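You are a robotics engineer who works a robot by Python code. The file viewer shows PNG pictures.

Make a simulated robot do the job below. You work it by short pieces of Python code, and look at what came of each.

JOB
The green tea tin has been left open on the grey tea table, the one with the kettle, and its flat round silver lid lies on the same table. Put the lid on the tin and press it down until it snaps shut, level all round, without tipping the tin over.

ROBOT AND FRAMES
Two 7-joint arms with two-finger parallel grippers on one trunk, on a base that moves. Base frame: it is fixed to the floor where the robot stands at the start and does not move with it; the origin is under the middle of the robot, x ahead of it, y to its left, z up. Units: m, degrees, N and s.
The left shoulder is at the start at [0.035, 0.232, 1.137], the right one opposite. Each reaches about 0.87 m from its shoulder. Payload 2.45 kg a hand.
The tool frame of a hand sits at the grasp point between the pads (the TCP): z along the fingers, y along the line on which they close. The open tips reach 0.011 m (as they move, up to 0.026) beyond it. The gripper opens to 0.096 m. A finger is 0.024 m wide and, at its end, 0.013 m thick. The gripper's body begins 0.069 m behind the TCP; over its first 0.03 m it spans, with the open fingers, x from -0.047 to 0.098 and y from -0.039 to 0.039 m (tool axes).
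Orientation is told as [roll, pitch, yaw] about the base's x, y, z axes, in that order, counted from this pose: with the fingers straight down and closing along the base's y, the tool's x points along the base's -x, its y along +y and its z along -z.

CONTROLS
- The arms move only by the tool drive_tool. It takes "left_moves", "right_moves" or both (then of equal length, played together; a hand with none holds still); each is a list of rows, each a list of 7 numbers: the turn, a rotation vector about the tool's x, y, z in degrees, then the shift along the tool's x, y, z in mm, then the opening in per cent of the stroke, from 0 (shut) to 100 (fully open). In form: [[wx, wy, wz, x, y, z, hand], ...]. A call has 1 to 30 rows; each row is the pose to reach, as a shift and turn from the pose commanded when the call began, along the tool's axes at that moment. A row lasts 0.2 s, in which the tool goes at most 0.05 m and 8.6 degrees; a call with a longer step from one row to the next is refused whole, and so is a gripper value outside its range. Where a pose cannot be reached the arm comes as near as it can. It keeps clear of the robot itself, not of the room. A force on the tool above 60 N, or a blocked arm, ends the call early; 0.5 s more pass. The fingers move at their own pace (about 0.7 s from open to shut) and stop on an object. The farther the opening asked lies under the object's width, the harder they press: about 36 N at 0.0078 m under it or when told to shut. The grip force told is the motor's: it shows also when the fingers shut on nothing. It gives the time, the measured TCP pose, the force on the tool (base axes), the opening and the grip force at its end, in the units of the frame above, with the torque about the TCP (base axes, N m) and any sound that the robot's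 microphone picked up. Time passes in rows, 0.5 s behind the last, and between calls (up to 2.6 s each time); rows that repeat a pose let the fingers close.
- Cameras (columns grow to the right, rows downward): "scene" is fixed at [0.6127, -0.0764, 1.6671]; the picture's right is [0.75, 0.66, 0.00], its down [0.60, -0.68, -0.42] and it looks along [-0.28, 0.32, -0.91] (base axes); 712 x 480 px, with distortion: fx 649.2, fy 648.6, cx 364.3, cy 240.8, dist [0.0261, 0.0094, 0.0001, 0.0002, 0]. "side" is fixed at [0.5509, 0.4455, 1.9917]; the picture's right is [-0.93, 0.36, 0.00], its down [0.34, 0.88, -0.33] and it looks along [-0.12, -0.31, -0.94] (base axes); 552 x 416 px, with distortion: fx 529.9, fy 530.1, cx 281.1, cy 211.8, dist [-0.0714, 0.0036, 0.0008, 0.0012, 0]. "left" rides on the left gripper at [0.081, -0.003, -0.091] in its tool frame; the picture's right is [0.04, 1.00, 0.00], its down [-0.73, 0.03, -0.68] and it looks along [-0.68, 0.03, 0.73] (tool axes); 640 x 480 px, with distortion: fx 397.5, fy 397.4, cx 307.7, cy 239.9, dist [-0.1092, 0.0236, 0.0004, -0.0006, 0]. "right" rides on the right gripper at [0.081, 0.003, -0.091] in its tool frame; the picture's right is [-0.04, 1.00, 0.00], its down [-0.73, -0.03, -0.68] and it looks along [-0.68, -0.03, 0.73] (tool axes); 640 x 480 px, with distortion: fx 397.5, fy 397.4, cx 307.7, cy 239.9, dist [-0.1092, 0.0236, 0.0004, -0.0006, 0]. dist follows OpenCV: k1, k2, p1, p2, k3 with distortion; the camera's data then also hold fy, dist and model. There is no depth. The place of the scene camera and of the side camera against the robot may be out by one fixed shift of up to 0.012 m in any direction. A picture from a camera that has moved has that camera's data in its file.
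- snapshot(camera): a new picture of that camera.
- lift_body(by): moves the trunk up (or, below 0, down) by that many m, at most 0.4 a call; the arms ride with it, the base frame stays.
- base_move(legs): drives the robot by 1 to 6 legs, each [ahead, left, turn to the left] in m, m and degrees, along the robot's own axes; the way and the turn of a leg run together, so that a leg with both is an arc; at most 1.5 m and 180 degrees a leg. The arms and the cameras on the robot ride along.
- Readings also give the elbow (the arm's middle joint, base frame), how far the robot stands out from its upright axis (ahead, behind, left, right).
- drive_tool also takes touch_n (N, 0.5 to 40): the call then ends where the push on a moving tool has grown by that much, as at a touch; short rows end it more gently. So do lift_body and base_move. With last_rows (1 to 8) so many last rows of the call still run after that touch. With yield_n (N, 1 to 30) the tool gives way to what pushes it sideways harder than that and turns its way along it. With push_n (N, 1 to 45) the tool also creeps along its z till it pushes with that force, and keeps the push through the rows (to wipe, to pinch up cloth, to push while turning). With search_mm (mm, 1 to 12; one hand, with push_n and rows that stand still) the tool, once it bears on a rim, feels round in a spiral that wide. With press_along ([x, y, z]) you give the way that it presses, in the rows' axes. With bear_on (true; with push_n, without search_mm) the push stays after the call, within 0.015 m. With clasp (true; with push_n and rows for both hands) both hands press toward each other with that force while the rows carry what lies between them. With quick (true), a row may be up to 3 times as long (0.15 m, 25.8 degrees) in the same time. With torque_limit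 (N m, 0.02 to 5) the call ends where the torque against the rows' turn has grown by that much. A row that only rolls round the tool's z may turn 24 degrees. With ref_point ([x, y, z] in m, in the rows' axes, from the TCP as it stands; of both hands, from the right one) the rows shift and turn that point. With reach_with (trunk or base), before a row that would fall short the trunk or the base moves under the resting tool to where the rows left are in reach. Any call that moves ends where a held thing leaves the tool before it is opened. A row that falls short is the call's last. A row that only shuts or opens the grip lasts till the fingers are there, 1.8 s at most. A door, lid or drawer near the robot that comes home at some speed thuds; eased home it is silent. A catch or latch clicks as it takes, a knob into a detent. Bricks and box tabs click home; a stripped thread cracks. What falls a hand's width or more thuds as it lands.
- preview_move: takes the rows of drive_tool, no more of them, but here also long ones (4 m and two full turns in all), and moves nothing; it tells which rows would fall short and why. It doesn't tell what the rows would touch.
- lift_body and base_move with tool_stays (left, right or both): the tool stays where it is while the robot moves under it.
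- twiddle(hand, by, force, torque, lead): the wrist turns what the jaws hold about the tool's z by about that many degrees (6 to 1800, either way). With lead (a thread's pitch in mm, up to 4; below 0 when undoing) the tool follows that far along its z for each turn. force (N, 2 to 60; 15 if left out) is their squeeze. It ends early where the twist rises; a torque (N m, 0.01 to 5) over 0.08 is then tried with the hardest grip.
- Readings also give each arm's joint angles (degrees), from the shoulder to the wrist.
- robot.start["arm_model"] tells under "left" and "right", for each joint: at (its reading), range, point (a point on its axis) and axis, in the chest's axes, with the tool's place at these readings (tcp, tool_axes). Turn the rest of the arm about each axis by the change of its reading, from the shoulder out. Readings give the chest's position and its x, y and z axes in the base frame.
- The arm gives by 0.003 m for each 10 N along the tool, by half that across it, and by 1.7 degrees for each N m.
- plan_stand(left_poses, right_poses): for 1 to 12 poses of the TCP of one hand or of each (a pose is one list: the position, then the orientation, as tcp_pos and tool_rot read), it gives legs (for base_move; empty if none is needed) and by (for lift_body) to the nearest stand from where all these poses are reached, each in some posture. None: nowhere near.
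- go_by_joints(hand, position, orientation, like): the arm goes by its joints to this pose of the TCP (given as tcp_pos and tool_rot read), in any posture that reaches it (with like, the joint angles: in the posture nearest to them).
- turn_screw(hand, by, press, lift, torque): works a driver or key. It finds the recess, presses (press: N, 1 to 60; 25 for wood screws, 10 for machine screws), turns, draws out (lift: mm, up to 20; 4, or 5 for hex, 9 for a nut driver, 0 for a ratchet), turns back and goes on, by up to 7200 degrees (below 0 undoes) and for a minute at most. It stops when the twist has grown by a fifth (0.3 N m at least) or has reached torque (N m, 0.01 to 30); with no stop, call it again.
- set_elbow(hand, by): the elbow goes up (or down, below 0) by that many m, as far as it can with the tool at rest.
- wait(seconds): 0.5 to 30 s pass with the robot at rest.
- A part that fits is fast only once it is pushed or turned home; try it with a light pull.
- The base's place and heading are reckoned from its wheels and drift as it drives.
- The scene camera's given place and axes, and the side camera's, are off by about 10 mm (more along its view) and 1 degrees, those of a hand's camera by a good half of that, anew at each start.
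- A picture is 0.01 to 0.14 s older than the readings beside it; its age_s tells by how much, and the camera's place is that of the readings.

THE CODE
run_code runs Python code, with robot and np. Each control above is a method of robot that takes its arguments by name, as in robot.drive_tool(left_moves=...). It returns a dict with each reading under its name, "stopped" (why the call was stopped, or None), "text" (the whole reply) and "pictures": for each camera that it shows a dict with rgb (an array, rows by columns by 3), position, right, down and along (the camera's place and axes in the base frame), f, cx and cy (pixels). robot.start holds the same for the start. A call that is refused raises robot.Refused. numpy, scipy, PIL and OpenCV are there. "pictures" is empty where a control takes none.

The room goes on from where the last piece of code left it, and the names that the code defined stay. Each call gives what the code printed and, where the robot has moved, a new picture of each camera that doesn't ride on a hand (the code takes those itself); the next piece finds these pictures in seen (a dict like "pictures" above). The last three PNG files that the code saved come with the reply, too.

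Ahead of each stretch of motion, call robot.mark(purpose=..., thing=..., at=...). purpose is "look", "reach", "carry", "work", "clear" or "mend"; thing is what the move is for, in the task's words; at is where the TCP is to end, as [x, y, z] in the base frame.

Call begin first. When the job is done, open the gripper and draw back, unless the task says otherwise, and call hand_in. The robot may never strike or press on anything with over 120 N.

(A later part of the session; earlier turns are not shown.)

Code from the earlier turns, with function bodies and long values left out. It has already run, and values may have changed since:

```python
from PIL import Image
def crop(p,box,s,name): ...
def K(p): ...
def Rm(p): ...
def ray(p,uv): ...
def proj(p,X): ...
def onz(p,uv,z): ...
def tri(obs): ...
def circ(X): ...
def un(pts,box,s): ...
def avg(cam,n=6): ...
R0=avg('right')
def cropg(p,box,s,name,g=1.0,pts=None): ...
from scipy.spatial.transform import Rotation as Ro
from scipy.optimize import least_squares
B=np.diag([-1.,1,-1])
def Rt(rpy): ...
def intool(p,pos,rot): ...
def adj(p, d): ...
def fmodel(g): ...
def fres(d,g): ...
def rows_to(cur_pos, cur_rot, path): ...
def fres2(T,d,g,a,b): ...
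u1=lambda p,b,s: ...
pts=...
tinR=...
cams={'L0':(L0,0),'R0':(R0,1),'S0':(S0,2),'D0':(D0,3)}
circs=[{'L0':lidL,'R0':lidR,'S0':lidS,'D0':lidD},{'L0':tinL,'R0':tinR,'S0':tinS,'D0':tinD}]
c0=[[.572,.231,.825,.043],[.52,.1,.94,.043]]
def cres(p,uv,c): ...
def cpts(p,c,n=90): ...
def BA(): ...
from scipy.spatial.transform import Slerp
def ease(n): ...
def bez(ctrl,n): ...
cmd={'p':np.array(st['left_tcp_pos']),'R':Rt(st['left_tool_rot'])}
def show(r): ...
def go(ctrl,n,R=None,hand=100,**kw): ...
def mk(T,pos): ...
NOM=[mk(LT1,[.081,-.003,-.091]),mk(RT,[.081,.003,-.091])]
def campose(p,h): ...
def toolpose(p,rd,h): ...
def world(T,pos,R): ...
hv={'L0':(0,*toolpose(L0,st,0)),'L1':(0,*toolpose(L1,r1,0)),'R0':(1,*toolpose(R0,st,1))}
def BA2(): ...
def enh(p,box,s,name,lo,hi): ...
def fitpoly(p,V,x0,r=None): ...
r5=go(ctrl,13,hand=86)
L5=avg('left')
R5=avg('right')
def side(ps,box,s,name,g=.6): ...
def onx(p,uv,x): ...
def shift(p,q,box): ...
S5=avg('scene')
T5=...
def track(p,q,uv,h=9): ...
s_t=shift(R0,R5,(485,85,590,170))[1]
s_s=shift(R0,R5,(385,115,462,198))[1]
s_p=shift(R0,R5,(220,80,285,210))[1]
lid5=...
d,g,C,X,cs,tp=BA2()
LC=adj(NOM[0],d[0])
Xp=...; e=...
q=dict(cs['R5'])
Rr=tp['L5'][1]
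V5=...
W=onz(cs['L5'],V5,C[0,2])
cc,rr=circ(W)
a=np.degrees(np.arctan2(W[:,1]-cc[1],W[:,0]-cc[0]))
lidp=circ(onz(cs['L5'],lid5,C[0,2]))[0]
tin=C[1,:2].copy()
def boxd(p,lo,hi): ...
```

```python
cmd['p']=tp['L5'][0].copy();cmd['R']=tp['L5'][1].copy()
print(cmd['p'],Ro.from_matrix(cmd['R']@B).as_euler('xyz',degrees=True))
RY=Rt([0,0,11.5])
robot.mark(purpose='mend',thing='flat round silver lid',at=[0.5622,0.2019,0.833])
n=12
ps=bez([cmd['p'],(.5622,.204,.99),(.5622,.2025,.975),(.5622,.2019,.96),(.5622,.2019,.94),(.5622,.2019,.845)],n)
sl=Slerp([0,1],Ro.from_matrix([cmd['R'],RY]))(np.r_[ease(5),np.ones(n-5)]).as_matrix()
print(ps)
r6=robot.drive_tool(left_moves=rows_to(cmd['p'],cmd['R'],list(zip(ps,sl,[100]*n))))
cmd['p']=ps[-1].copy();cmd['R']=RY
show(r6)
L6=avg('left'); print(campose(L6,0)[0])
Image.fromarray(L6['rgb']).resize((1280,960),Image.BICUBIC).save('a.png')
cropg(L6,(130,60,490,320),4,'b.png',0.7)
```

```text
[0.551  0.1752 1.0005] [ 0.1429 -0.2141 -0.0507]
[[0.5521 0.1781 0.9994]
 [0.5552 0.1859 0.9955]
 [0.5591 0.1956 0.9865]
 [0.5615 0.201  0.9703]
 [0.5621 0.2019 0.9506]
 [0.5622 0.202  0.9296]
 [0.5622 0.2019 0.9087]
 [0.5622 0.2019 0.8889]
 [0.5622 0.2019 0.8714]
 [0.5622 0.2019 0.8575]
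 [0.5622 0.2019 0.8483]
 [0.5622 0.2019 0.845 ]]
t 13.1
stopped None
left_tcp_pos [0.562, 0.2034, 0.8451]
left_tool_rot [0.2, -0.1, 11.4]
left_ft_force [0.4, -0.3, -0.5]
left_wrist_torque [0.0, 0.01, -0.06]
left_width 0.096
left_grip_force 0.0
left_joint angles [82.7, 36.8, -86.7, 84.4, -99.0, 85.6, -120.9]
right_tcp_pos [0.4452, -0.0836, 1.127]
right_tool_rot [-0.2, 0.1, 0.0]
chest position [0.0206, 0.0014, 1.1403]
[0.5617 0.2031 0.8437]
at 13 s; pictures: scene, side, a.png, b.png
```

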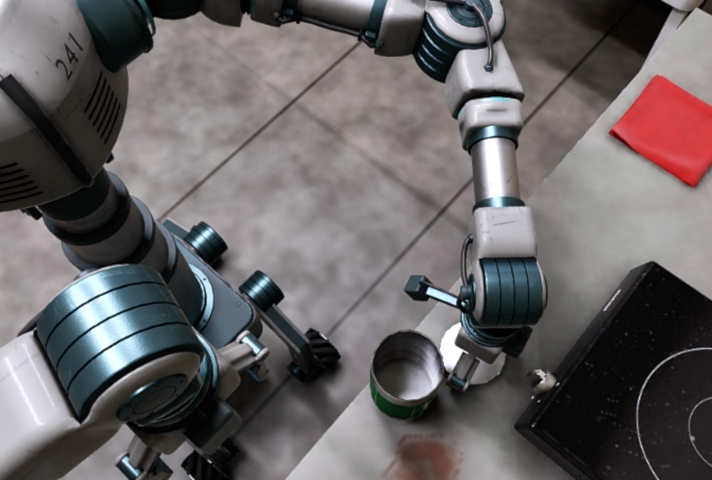

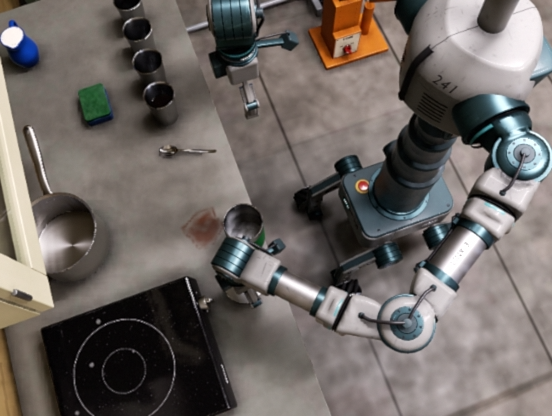

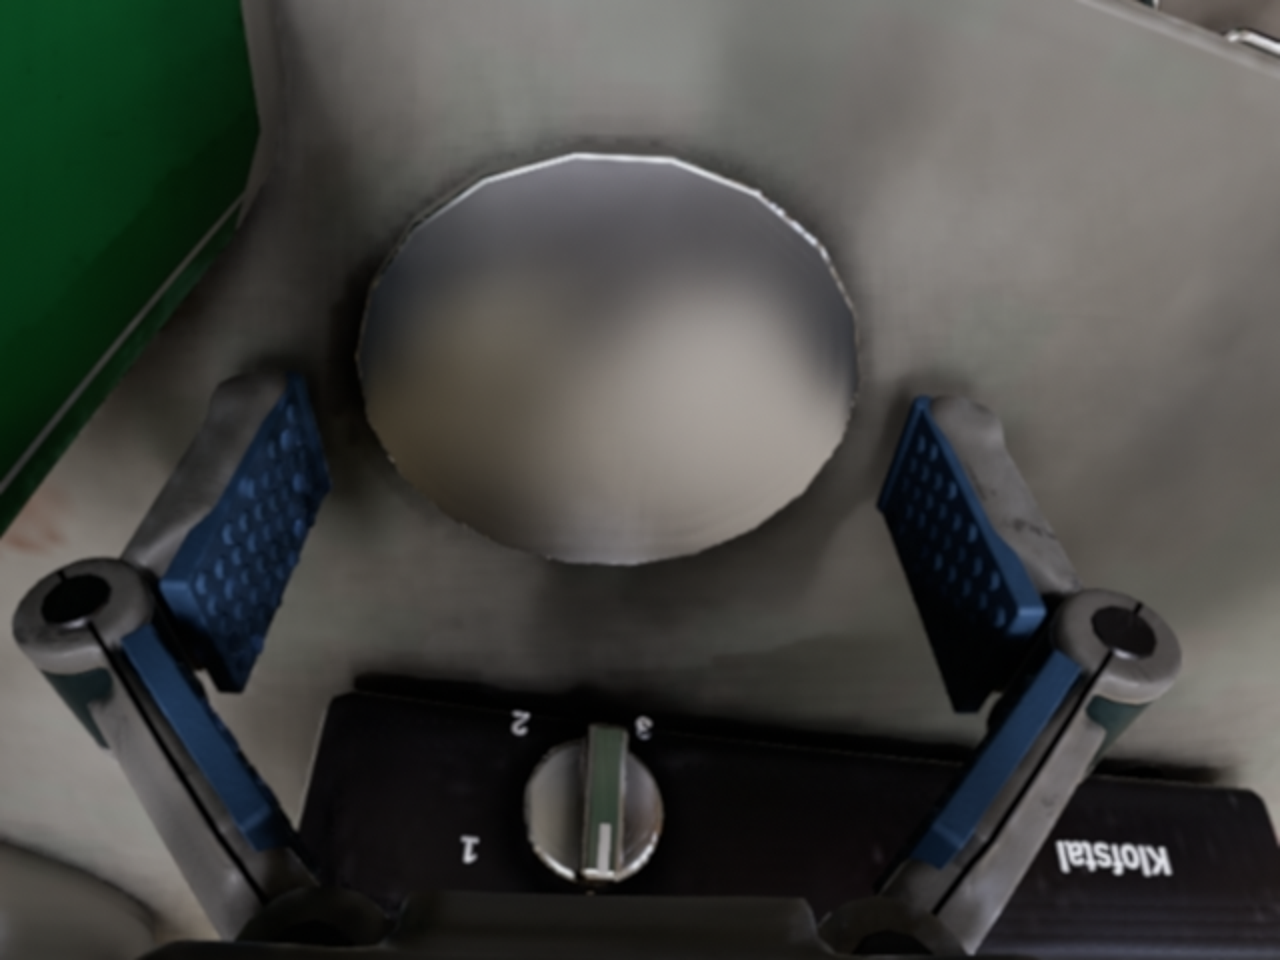

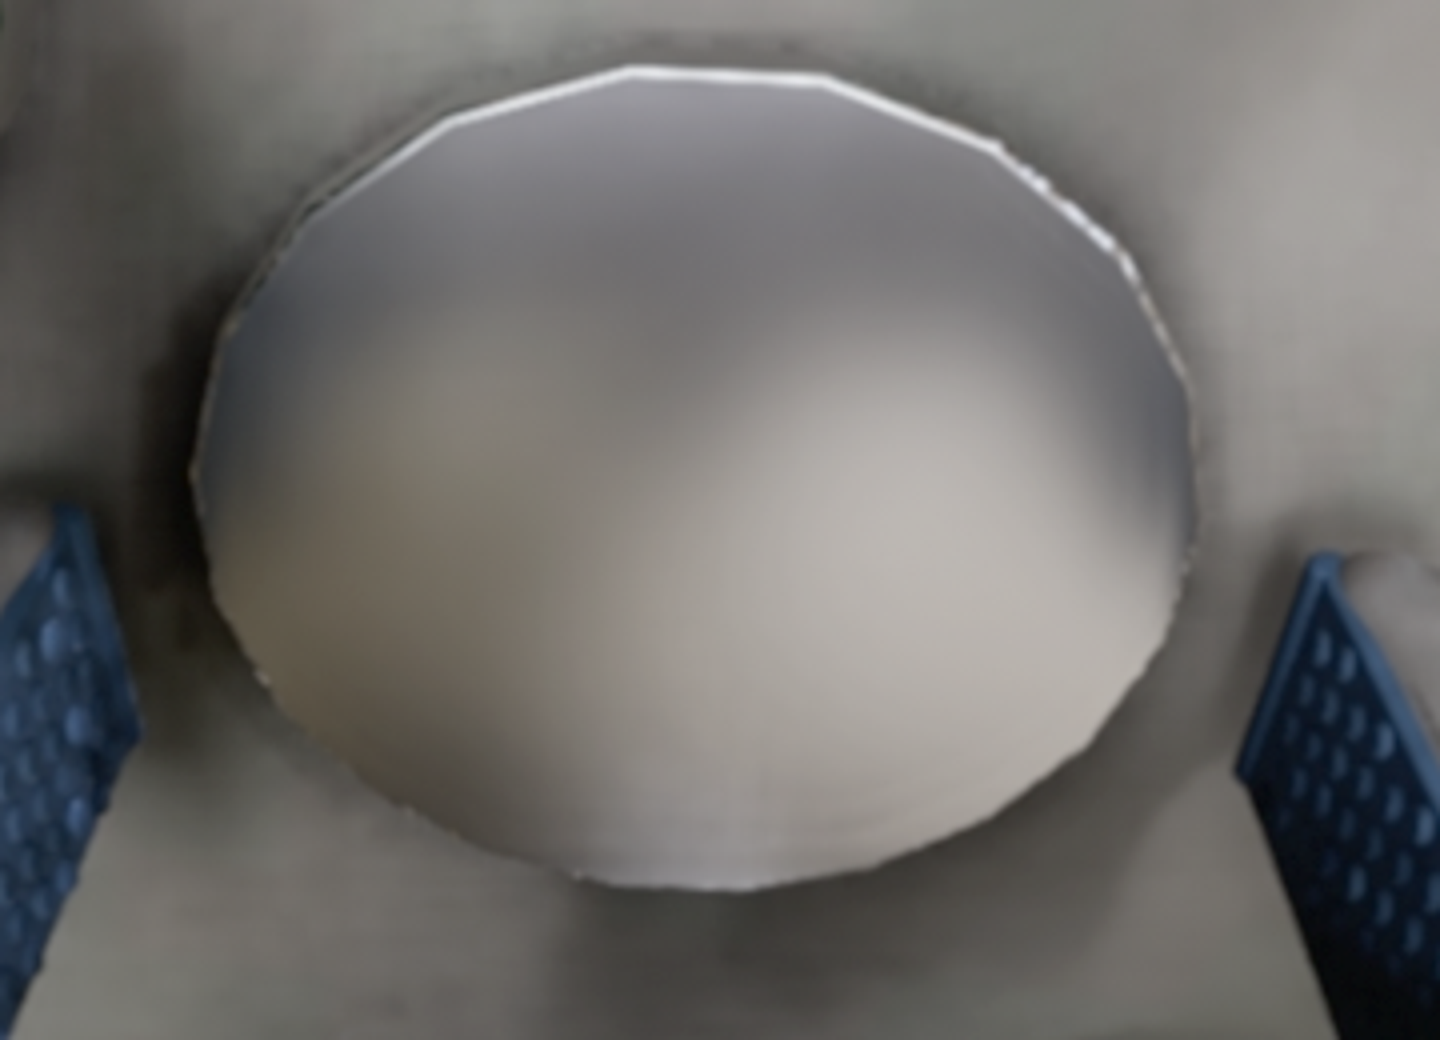

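```python
V6=un([(825,73),(1000,143),(1125,255),(1189,388),(1198,525),(1163,645),(1090,745),(992,818),(875,868),(745,893),(610,887),(478,853),(360,788),(270,705),(210,595),(191,468),(220,335),(303,213),(443,118),(625,64)],(130,60),4)
f6=fitpoly(LC,V6,np.array([0,0,.02,0,0,.15,.044,1]),r=.0441);print(f6)
dt=f6[0][:3]-[0,0,.0115]; print(dt)
assert abs(dt[0])<.004 and abs(dt[1])<.003 and .008<dt[2]<.016
tgt=cmd['p']+RY@dt
robot.mark(purpose='mend',thing='flat round silver lid',at=[float(x) for x in tgt])
ps=list(bez([cmd['p'],tgt+[0,0,.006],tgt],4))+[tgt]*3
r7=robot.drive_tool(left_moves=rows_to(cmd['p'],cmd['R'],list(zip(ps,[RY]*7,[100,100,100,97,92,86,78]))))
cmd['p']=tgt.copy()
show(r7)
L7=avg('left'); print(campose(L7,0)[0])
cropg(L7,(130,80,490,340),4,'b.png',0.7)
```

```text
(array([-0.0004, -0.0004,  0.0235, -0.0048,  0.0059,  0.1716,  0.044 ]), np.float64(0.9482101948484127))
[-0.0004 -0.0004  0.012 ]
t 15.5
stopped None
left_tcp_pos [0.5633, 0.2013, 0.8348]
left_tool_rot [0.0, -0.1, 11.5]
left_ft_force [-0.4, 1.3, 4.1]
left_wrist_torque [0.0, -0.03, 0.01]
left_width 0.087
left_grip_force 34.5
left_joint angles [81.8, 36.3, -86.9, 83.3, -99.4, 84.6, -121.4]
right_tcp_pos [0.4449, -0.0838, 1.127]
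right_tool_rot [-0.2, 0.1, 0.0]
chest position [0.0196, -0.0001, 1.1389]
[0.5634 0.2012 0.834 ]
at 16 s; pictures: scene, side, b.png
```

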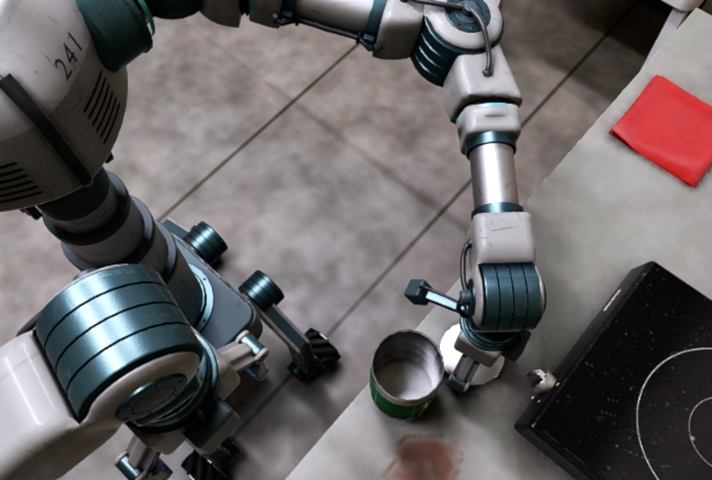

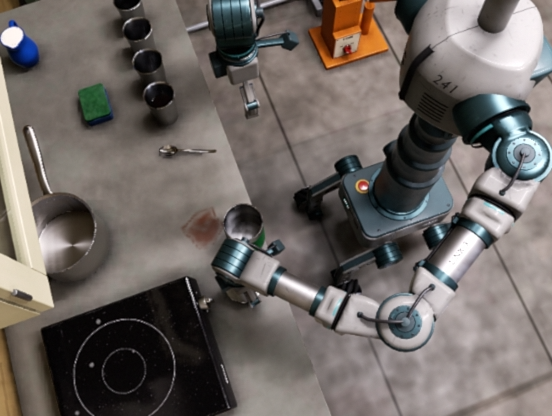

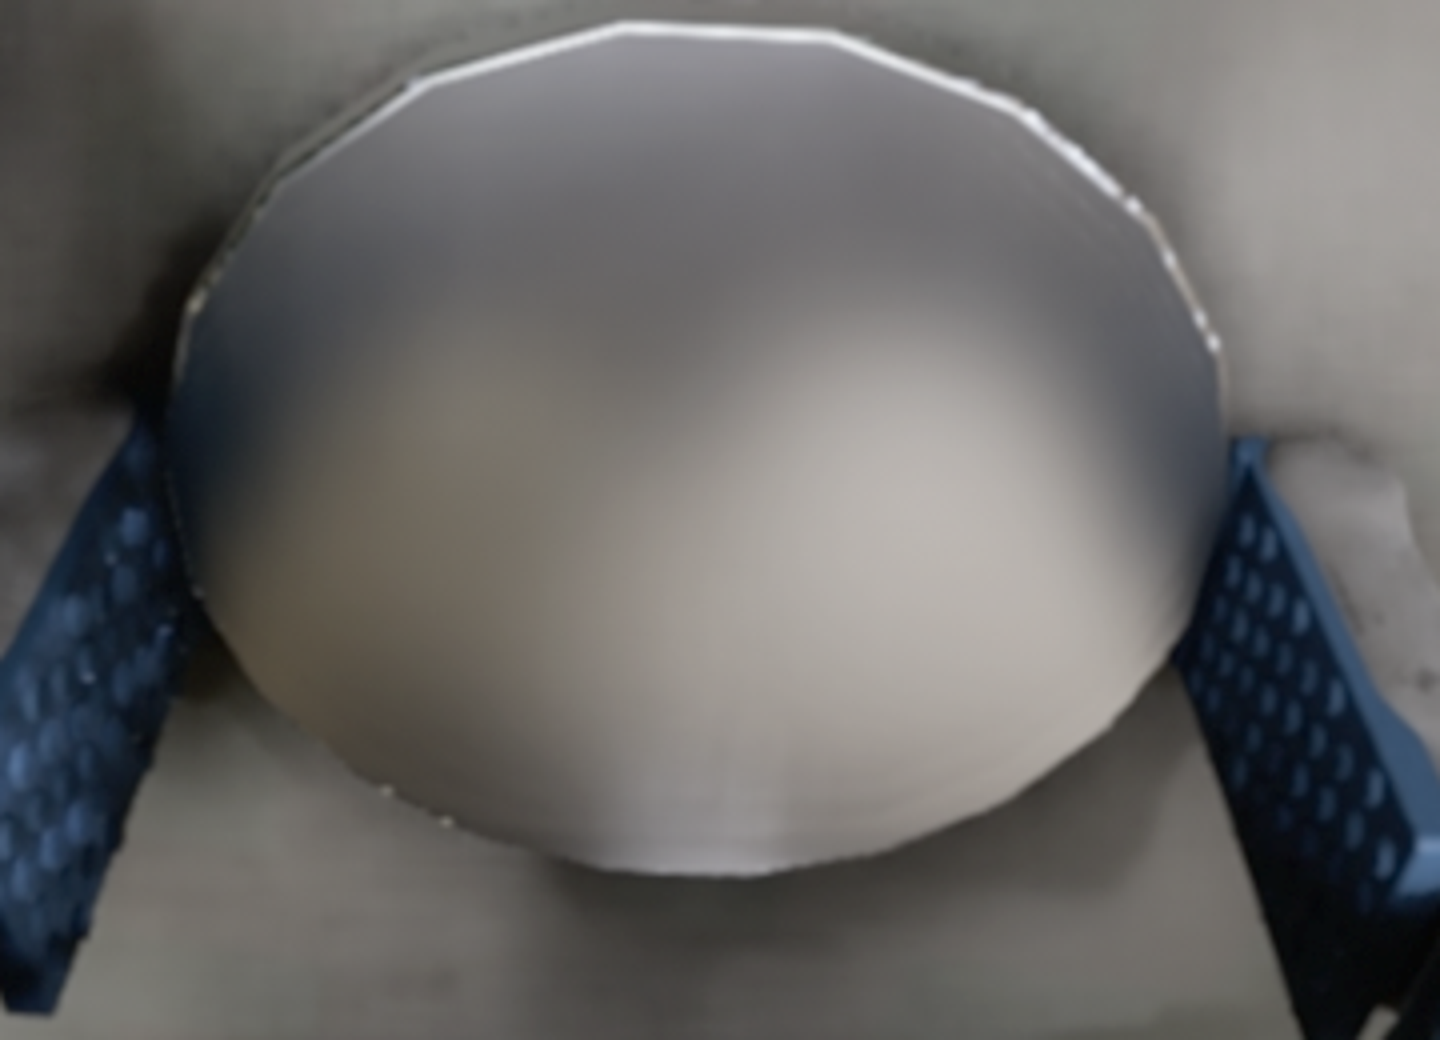

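```python
W=onz(cs['L5'],T5,C[1,2]);a=np.degrees(np.arctan2(W[:,1]-C[1,1],W[:,0]-C[1,0]))
tin_yaw=np.degrees(np.angle(np.exp(1j*np.radians(a*20)).mean()))/20;print('tin vertices',np.round(a%18,1),tin_yaw,circ(W))
yaw=11.5+((tin_yaw-2.5+9)%18-9);print(yaw)
RZ=Rt([0,0,yaw])
robot.mark(purpose='carry',thing='flat round silver lid',at=[0.522,0.1032,0.953])
r8=go([cmd['p']+[0.0005,0.002,.035]],5,hand=78)
L8=avg('left',3); sh=shift(L7,L8,(240,83,380,108)); print(r8['stopped'],r8['left_width'],r8['left_grip_force'],sh)
if r8['stopped'] is None and r8['left_width']>.085 and abs(sh[1]).max()<.8:
    p0=cmd['p']
    ctrl=[(p0[0],p0[1]+.003,.97),(p0[0],p0[1]+.003,1.0),(.55,.175,1.003),(.528,.118,1.0),(.522,.1032,.982)]
    ps=bez([cmd['p']]+ctrl,40)
    cl=[(round(float(np.hypot(p[0]-.522,p[1]-.1032)-.0425-.0441),3),round(float(p[2]-.019-.936),3)) for p in ps[::2]];print(cl)
    assert all(max(c)>.012 for c in cl)
    r9=go(ctrl,16,R=RZ,hand=78)
    print(r9['text'])
    L9=avg('left');R9=avg('right'); print(campose(L9,0)[0])
    cropg(L9,(130,20,490,340),4,'b.png',0.7)
    cropg(R9,(440,30,640,230),5,'c.png',0.8)
```

```text
tin vertices [17.2  1.   0.7  1.   1.3  0.9  0.4 17.8 17.7  0.   0.1  0.5  0.7  1.1] 0.4751173445788332 (array([0.522 , 0.1031]), np.float64(0.04221575784236216))
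9.475117344578834
None 0.087 34.4 (0.991, array([-0.0597, -0.0356]))
[(0.022, -0.087), (0.022, -0.083), (0.022, -0.078), (0.022, -0.069), (0.023, -0.059), (0.023, -0.046), (0.023, -0.033), (0.022, -0.018), (0.02, -0.002), (0.016, 0.014), (0.008, 0.028), (-0.005, 0.037), (-0.021, 0.041), (-0.035, 0.042), (-0.049, 0.041), (-0.061, 0.039), (-0.071, 0.036), (-0.079, 0.033), (-0.084, 0.029), (-0.086, 0.027)]
t: 20.4
left_tcp_pos: [0.5226, 0.1042, 0.983]
left_tool_rot: [0.0, -0.1, 9.6]
left_ft_force: [0.2, -0.2, -0.6]
left_wrist_torque: [-0.01, 0.01, -0.01]
left_width: 0.087
left_grip_force: 35.4
left_joint angles: [94.4, 28.7, -82.0, 92.0, -89.5, 98.2, -107.1]
left_elbow: [0.3525, 0.3694, 1.1468]
right_tcp_pos: [0.4458, -0.0841, 1.1265]
right_tool_rot: [-0.2, 0.1, 0.0]
right_ft_force: [0.0, -0.6, 0.5]
right_wrist_torque: [-0.01, -0.01, 0.02]
right_width: 0.096
right_grip_force: 0.2
right_joint angles: [108.8, 27.7, -75.6, 99.4, -72.9, 108.3, -103.9]
right_elbow: [0.3392, -0.3641, 1.2292]
left joints allow a turn about the tool's z of: [60.0, -280.0]
trunk travel left (down, up): [-0.308, 0.259]
robot x, y, heading: [-0.004, -0.0011, -0.0]
stands out: [0.573, 0.275, 0.441, 0.436]
chest position: [0.0199, -0.002, 1.1411]
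chest axes: [[0.9973, 0.0, -0.0736], [0.0, 1.0, -0.0001], [0.0736, 0.0001, 0.9973]]
[0.5218 0.1041 0.9815]
at 20 s; pictures: scene, side, b.png, c.png
```

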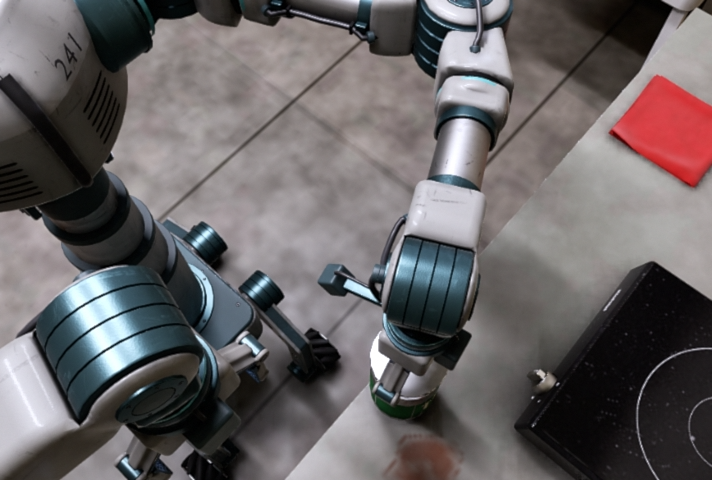

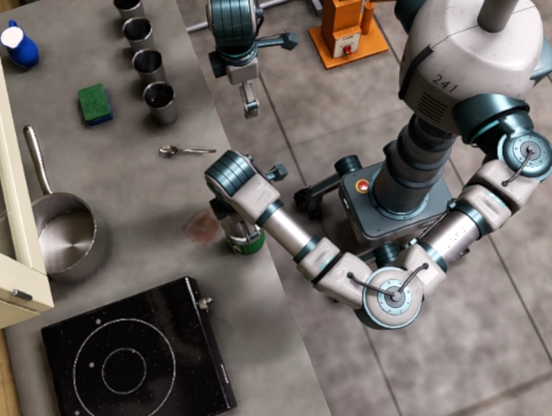

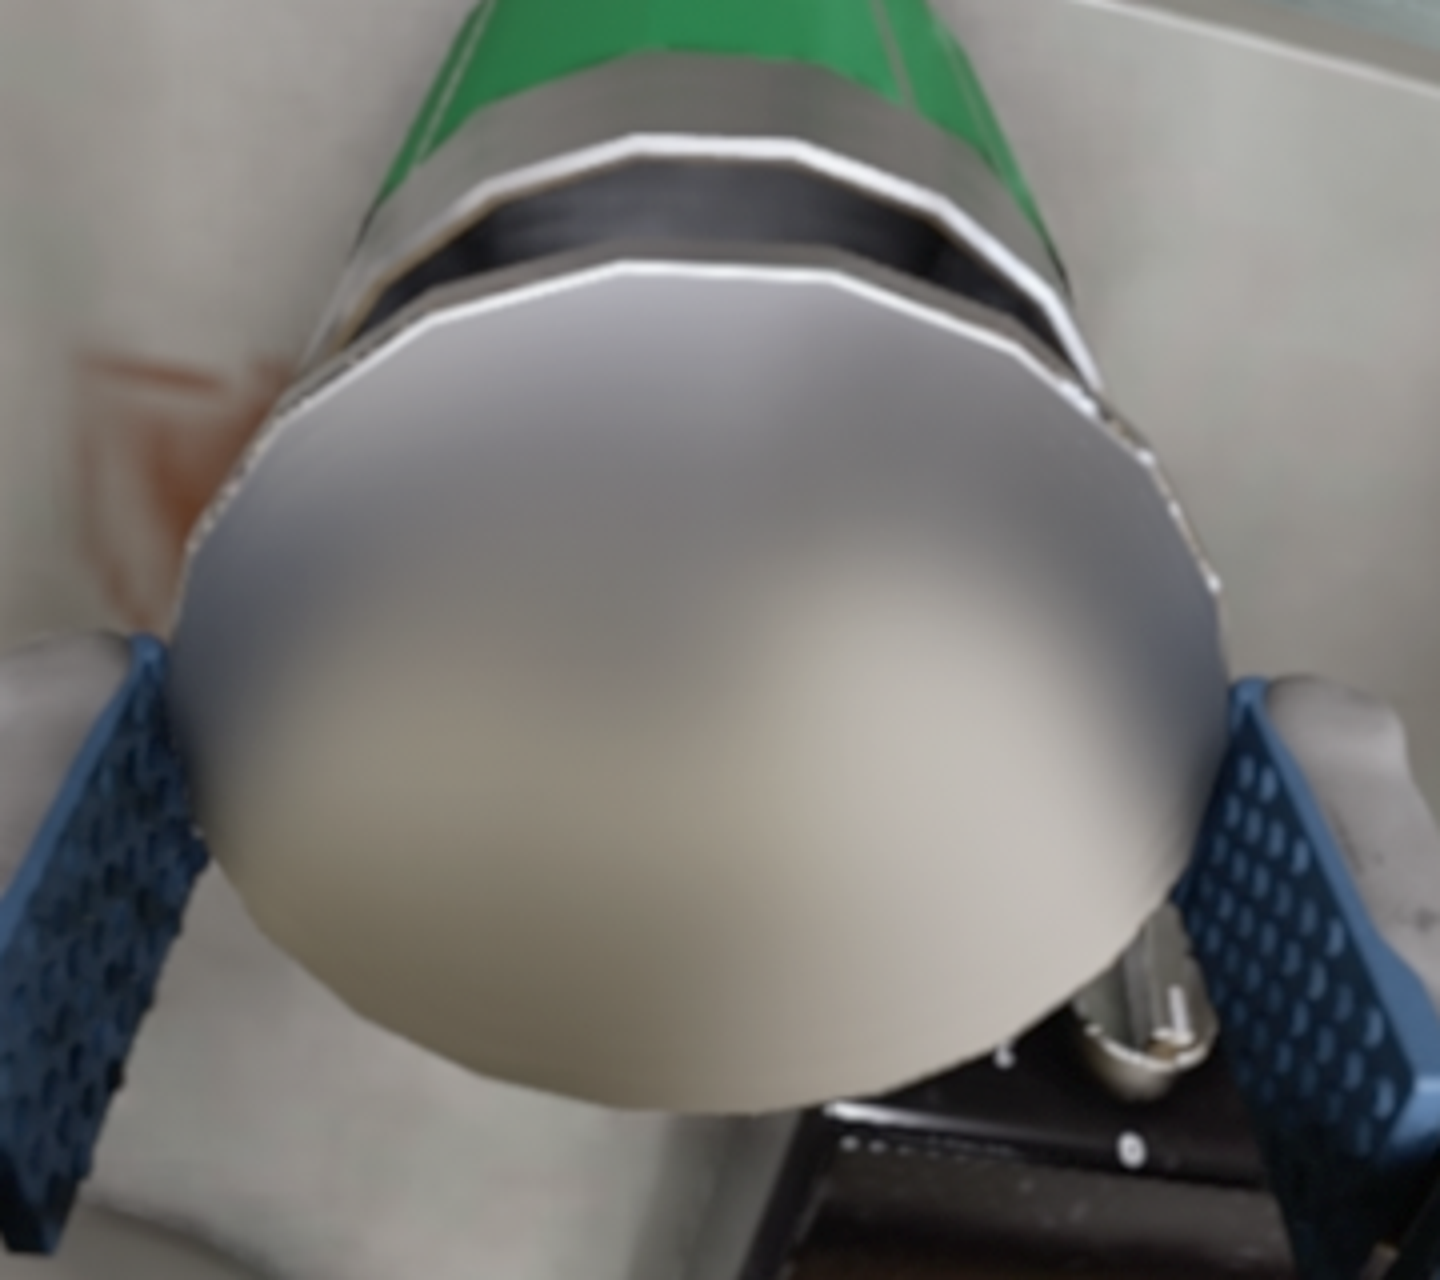

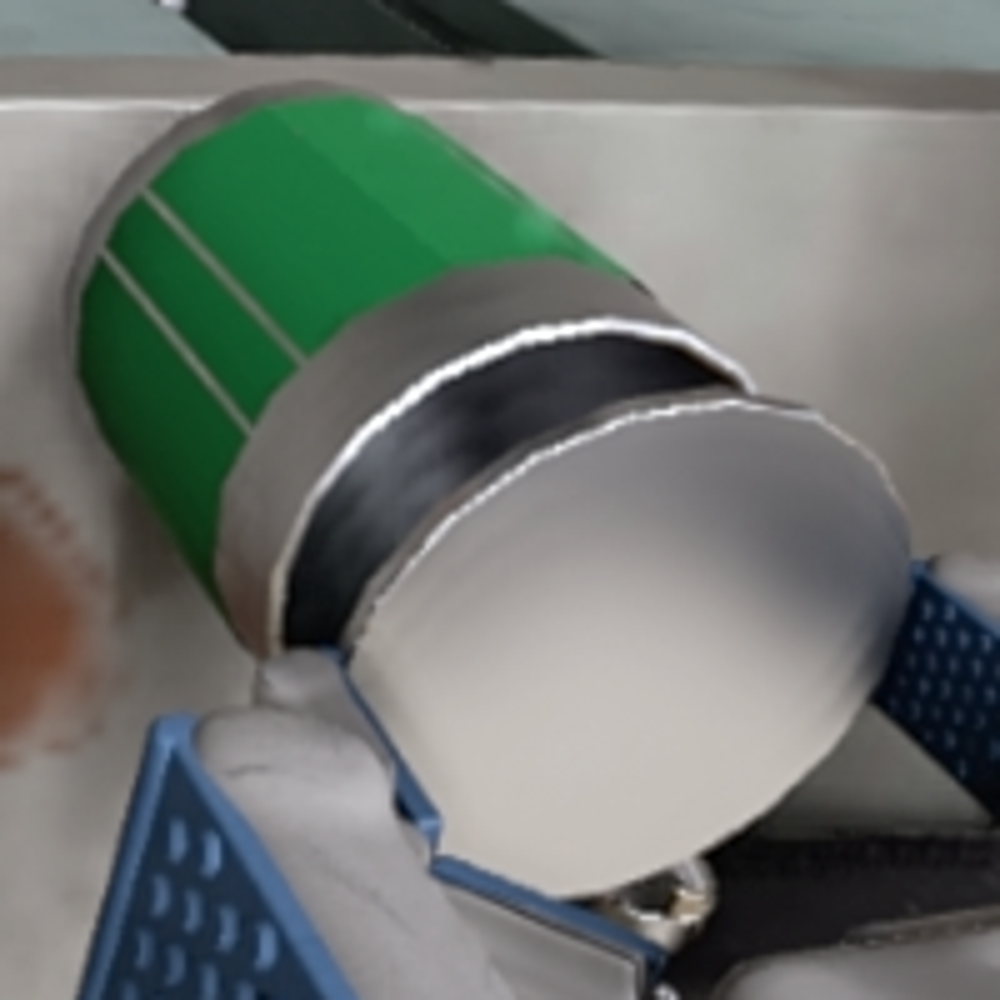

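```python
print(shift(L7,L9,(260,85,360,108)))
V9=un([(836,270),(1025,345),(1152,456),(1218,600),(1227,740),(1188,865),(1113,965),(1008,1043),(885,1093),(755,1115),(620,1110),(482,1075),(358,1015),(262,932),(195,825),(165,695),(190,552),(280,422),(423,317),(620,260)],(130,20),4)
f9=fitpoly(LC,V9,np.array([0,0,.02,0,0,.15,.044,1]),r=.0441);print(f9)
def fitpart(p,V,idx,r,z=None):
    def mod(v):
        a=v[3]+np.array(idx)*np.pi/10
        return np.c_[v[0]+r*np.cos(a),v[1]+r*np.sin(a),0*a+(v[2] if z is None else z)]
    s=least_squares(lambda v:(proj(p,mod(v))-V).ravel(),[0,0,.04,.15],x_scale=1e-3); return s.x,s.fun.std()
T9=un([(368,275),(481,186),(632,133),(800,139),(945,199),(1052,290)],(130,20),4)
print('lid near',fitpart(LC,V9[[-3,-2,-1,0,1,2]],range(-3,3),.0441),fitpart(LC,V9[[-3,-2,-1,0,1,2]],range(-3,3),.0441,.0145))
print('tin near',fitpart(LC,T9,range(-3,3),.0422),fitpart(LC,T9,range(-3,3),.0422,.982-.9362))
cams['L9']=(L9,0);hv['L9']=(0,*toolpose(L9,r9,0));cams['R9']=(R9,1);hv['R9']=(1,*toolpose(R9,r9,1))
circs[1]['L9']=np.r_[0.79*T9[1:]+0.21*T9[:-1],0.21*T9[1:]+0.79*T9[:-1]]
s_t=shift(R0,R9,(460,50,560,100))[1];s_s=shift(R0,R9,(385,115,455,198))[1];s_p=shift(R0,R9,(220,80,285,210))[1];print(s_t,s_s,s_p)
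circs[1]['R9']=tinR+s_t
for i in range(10,15): pts[i]['R9']=pts[i]['R0']+s_s
for i in (6,7): pts[i]['R9']=pts[i]['R0']+s_p
pts[0]['L9']=u1((1131,1149),(130,20),4)
circs.append({'L9':0.79*V9+0.21*np.roll(V9,1,0),'R9':un([(375,603),(440,522),(525,457),(635,412),(735,400),(820,415),(880,462),(912,545),(900,630),(850,730),(770,808),(680,860),(570,897)],(440,30),5)});c0.append([.522,.103,.968,.0437])
d,g,C,X,cs,tp=BA2()
print('tin-lid',C[1,:3]-C[4,:3])
```

```text
(0.922, array([-0.1389,  0.2175]))
(array([ 0.0001,  0.0001,  0.0145, -0.0025, -0.    ,  0.1615,  0.044 ]), np.float64(0.774649478719818))
lid near (array([0.0004, 0.0003, 0.014 , 0.1571]), np.float64(0.7051844581284125)) (array([0.0002, 0.0004, 0.0401, 0.1571]), np.float64(0.74554385009567))
tin near (array([0.0007, 0.0002, 0.0455, 0.1383]), np.float64(0.6730925897468288)) (array([0.0006, 0.0003, 0.04  , 0.1383]), np.float64(0.6784295513743456))
[0.9449 0.3136] [0.2663 1.3636] [0.8063 0.3341]
rms 0.6753388161991412 2.2935277945185235
[[ 0.0012 -0.0031 -0.0001  0.2815  0.0206 -0.1786]
 [-0.0024  0.0018  0.0036  0.6178  0.3233 -0.2138]
 [-0.0001 -0.0046 -0.0062  0.598   0.0483  0.2272]
 [-0.0081 -0.0061  0.0056 -1.2668 -0.3696 -0.7708]]
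[ 0.0115  0.048   0.0492  0.0528 -0.031   0.0109  0.0126  0.0607 -0.035
  0.0121  0.0513 -0.0374  0.0122  0.0534 -0.0398]
[[0.5728 0.2288 0.82   0.0436]
 [0.5215 0.1033 0.9362 0.0419]
 [0.5216 0.1033 0.8175 0.042 ]
 [0.5625 0.202  0.8192 0.0441]
 [0.5218 0.1033 0.9682 0.0437]] [[0.0008 0.0004 0.0013 0.0002]
 [0.0007 0.0003 0.0011 0.0001]
 [0.0007 0.0004 0.0013 0.0002]
 [0.0009 0.0005 0.0016 0.0002]
 [0.0009 0.0004 0.0012 0.0003]]
[[ 0.0003  0.      0.0002  0.      0.0002  0.0003]
 [-0.0002 -0.0005 -0.0008 -0.0003  0.      0.0007]
 [ 0.0001  0.0005  0.      0.0004 -0.001  -0.0005]
 [-0.0006  0.0002 -0.0011  0.0004 -0.0003  0.    ]
 [ 0.0001  0.0003  0.0009 -0.0005  0.0001 -0.0007]
 [-0.0001  0.0001  0.0003  0.0002 -0.0002 -0.0004]
 [-0.0001 -0.0009  0.0004 -0.0001  0.0002 -0.    ]
 [ 0.0004  0.0003 -0.0001 -0.      0.002   0.0005]]
[[ 0.6675  0.2196  0.8775]
 [ 0.6637  0.1938  0.8593]
 [ 0.6567  0.2018  0.8296]
 [ 0.8739  0.1864  0.8802]
 [ 0.9092  0.2673  0.88  ]
 [ 0.9614  0.3485  0.8795]
 [ 0.5213 -0.1298  0.8121]
 [ 0.652  -0.1732  0.826 ]
 [ 0.6609  0.6327  0.8113]
 [ 0.6553  0.2335  0.8272]
 [ 0.5971  0.0895  0.8167]
 [ 0.6311  0.0895  0.8161]
 [ 0.635   0.0815  0.8165]
 [ 0.6397  0.0679  0.8163]
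 [ 0.6449  0.0538  0.8164]]
tin-lid [-0.0003 -0.     -0.032 ]
at 20 s; pictures: none, as the robot has not moved
```

```python
robot.mark(purpose='carry',thing='flat round silver lid',at=[0.5217,0.1032,0.953])
r10=go([cmd['p']+RZ@[.0003,0,.024]],5,hand=78)
show(r10)
L10=avg('left');R10=avg('right'); print(campose(L10,0)[0])
cropg(L10,(170,35,450,175),5,'b.png',0.7)
cropg(R10,(480,70,620,200),8,'c.png',0.8)
```

```text
t 21.8
stopped None
left_tcp_pos [0.5205, 0.1031, 0.9587]
left_tool_rot [0.0, -0.1, 9.6]
left_ft_force [-0.4, 0.1, -1.4]
left_wrist_torque [0.04, -0.03, -0.01]
left_width 0.087
left_grip_force 34.3
left_joint angles [92.3, 29.0, -83.0, 92.8, -91.4, 96.1, -106.8]
right_tcp_pos [0.4458, -0.0841, 1.1265]
right_tool_rot [-0.2, 0.1, 0.0]
chest position [0.0199, -0.0021, 1.1411]
[0.5211 0.1026 0.9577]
at 22 s; pictures: scene, side, b.png, c.png
```

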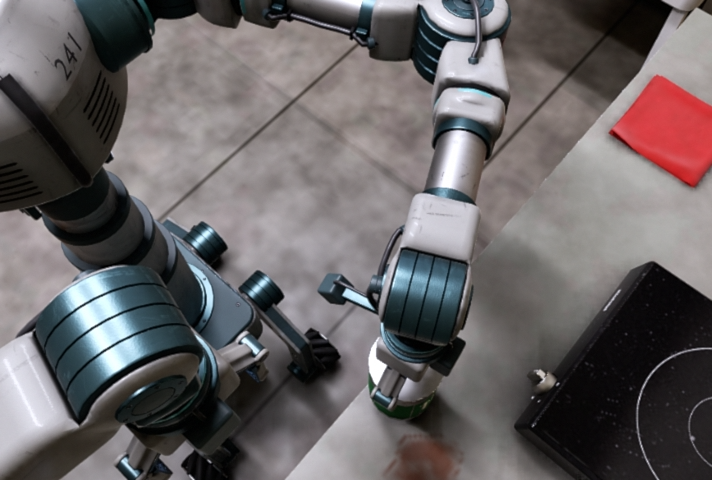

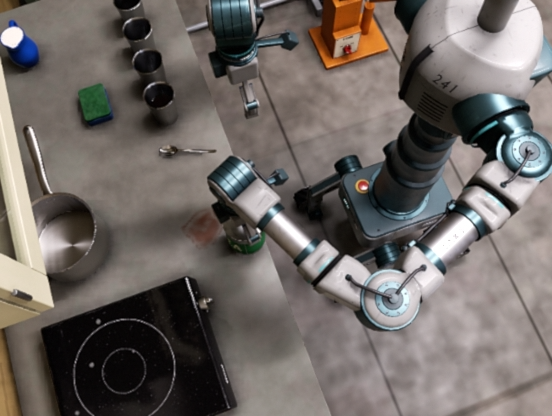

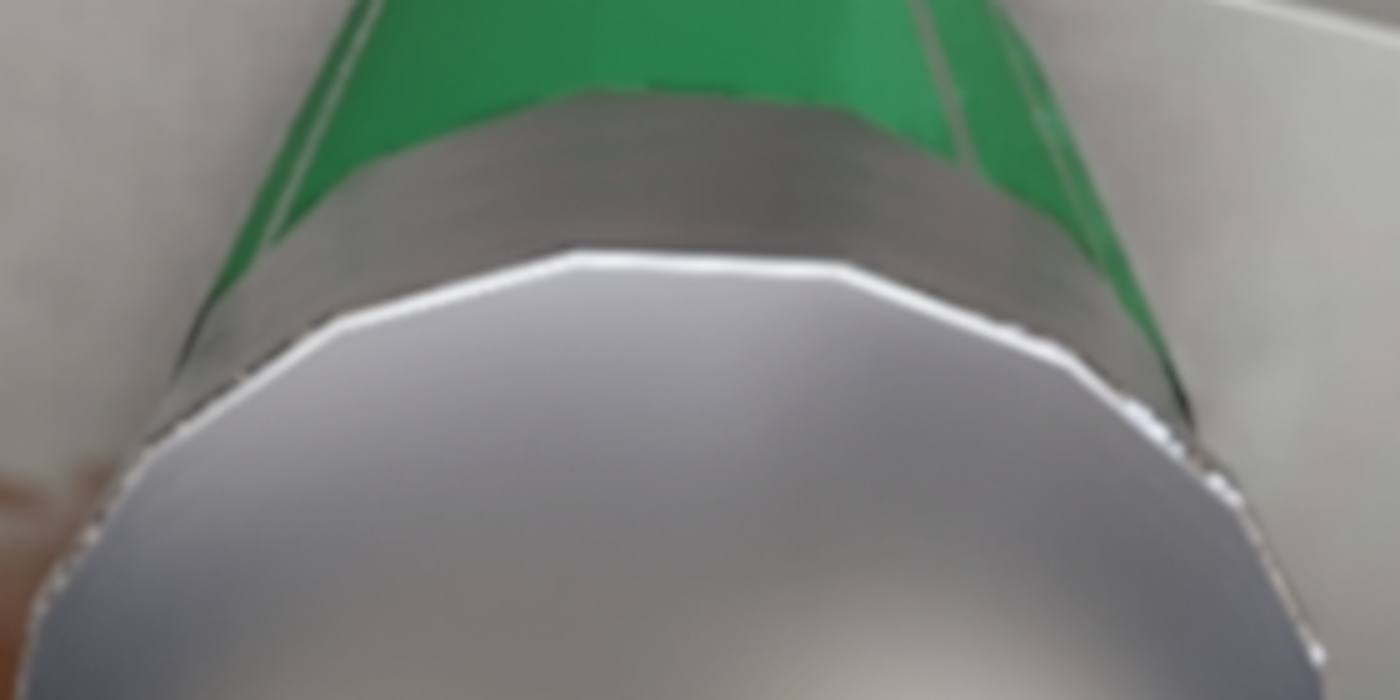

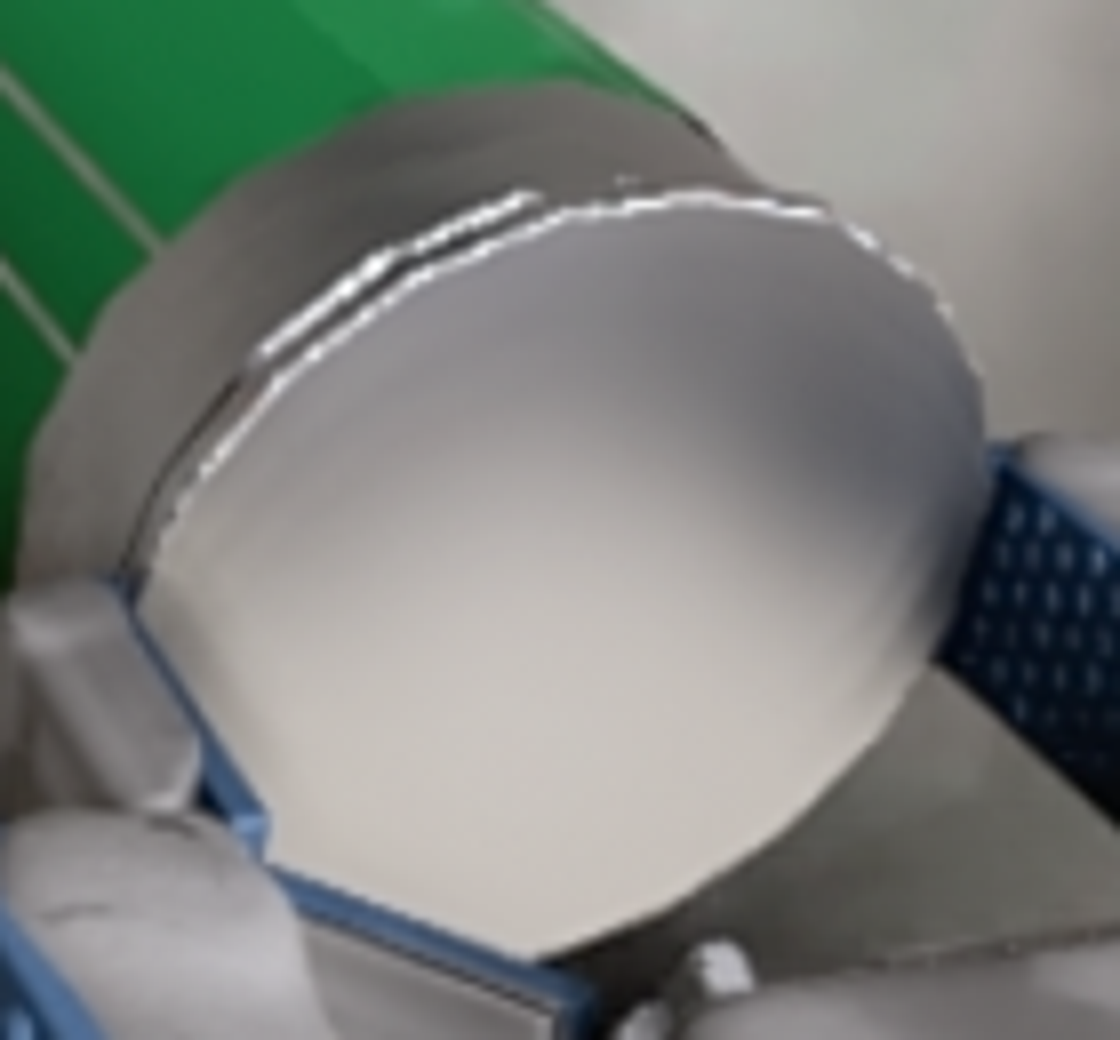

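```python
def greenedge(p,xs,y0,y1):
    a=p['rgb'].astype(float); gr=a[...,1]-a[...,0]; out=[]
    for x in xs:
        c=gr[y0:y1,x]; top=np.where(c>25)[0]
        if len(top)==0: continue
        j=top[-1]; lv=np.median(c[max(0,j-7):j-2])/2
        k=np.where(c>lv)[0][-1]
        if lv<14: continue
        out.append((x,y0+k+(c[k]-lv)/(c[k]-c[k+1])))
    return np.array(out)
def polyres(p,uv,c,r,ph):
    X=onz(p,uv,c[2]);v=X[:,:2]-c[:2];a=np.arctan2(v[:,1],v[:,0]);b=(a-ph)%(np.pi/10)-np.pi/20
    return (np.linalg.norm(v,axis=1)*np.cos(b)-r*np.cos(np.pi/20))*1000
E9=greenedge(L9,range(240,372,2),10,75);E10=greenedge(L10,range(230,382,2),25,100)
s9=least_squares(lambda v:polyres(LC,E9,np.r_[.0007,v],.0424,.1383),[0,.064],loss='soft_l1',f_scale=.1,x_scale=1e-3);print(s9.x,s9.fun.std())
s10=least_squares(lambda v:polyres(LC,E10,np.r_[v,s9.x[1]-.024],.0424,.1383),[0,0],loss='soft_l1',f_scale=.1,x_scale=1e-3);print(s10.x,s10.fun.std())
print(shift(R9,R10,(460,50,560,85)))
lr10=un([(165,525),(268,385),(405,277),(565,208),(715,189),(835,213),(930,285),(983,385),(985,480),(950,625),(880,735),(780,835),(660,912),(535,958)],(480,70),8)
lr9=circs[4]['R9']
for z in (.9432,.9442,.9452): print(z,circ(onz(cs['R9'],lr10,z)))
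print(circ(onz(cs['R9'],lr9,.9682)),circ(onz(cs['R9'],circs[1]['R9'],.9362)))
```

```text
[-0.0002  0.0717] 0.25536090557892543
[ 0.0004 -0.0003] 0.36896098132005467
(0.981, array([-0.5155, -0.5934]))
0.9432 (array([0.5207, 0.1028]), np.float64(0.04384737918699476))
0.9442 (array([0.5201, 0.1021]), np.float64(0.04368696854947466))
0.9452 (array([0.5196, 0.1015]), np.float64(0.04352655791195579))
(array([0.5215, 0.1034]), np.float64(0.04367891896206196)) (array([0.5216, 0.1035]), np.float64(0.04210181593958254))
at 22 s; pictures: none, as the robot has not moved
```

```python
robot.mark(purpose='carry',thing='flat round silver lid',at=[0.5215,0.103,0.951])
r11=robot.drive_tool(left_moves=[[0,0,0,0,0,float(z),78] for z in np.arange(1,11)*1.0],touch_n=5)
print(r11['text'])
L11=avg('left');R11=avg('right'); print(campose(L11,0)[0],shift(L10,L11,(260,85,360,108)))
cropg(L11,(130,20,490,340),4,'b.png',0.7)
cropg(R11,(480,70,620,200),8,'c.png',0.8)
```

```text
t: 23.5
left_tcp_pos: [0.5211, 0.1038, 0.9562]
left_tool_rot: [0.0, -0.1, 9.6]
left_ft_force: [0.7, 1.1, 2.2]
left_wrist_torque: [0.0, -0.01, 0.03]
left_width: 0.087
left_grip_force: 34.3
left_joint angles: [92.1, 29.0, -83.1, 92.8, -91.5, 95.9, -106.9]
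left_elbow: [0.3468, 0.3719, 1.1353]
right_tcp_pos: [0.4457, -0.0843, 1.1264]
right_tool_rot: [-0.2, 0.1, 0.0]
right_ft_force: [0.2, 0.1, 0.0]
right_wrist_torque: [0.02, -0.03, -0.02]
right_width: 0.096
right_grip_force: 0.0
right_joint angles: [108.8, 27.7, -75.6, 99.3, -72.9, 108.3, -103.9]
right_elbow: [0.3392, -0.3641, 1.2292]
left joints allow a turn about the tool's z of: [60.0, -280.0]
trunk travel left (down, up): [-0.309, 0.258]
robot x, y, heading: [-0.004, -0.0011, -0.0]
stands out: [0.572, 0.275, 0.442, 0.436]
chest position: [0.0196, -0.0022, 1.1411]
chest axes: [[0.9973, 0.0, -0.0733], [0.0, 1.0, 0.0], [0.0733, 0.0, 0.9973]]
stopped in row 6 (left hand): the force on the tool changed by as much as was asked; the commanded pose now lies on the row's line, as far along as the tool got
[0.5214 0.1041 0.9572] (1.0, array([-0.0072,  0.0197]))
at 23 s; pictures: scene, side, b.png, c.png
```

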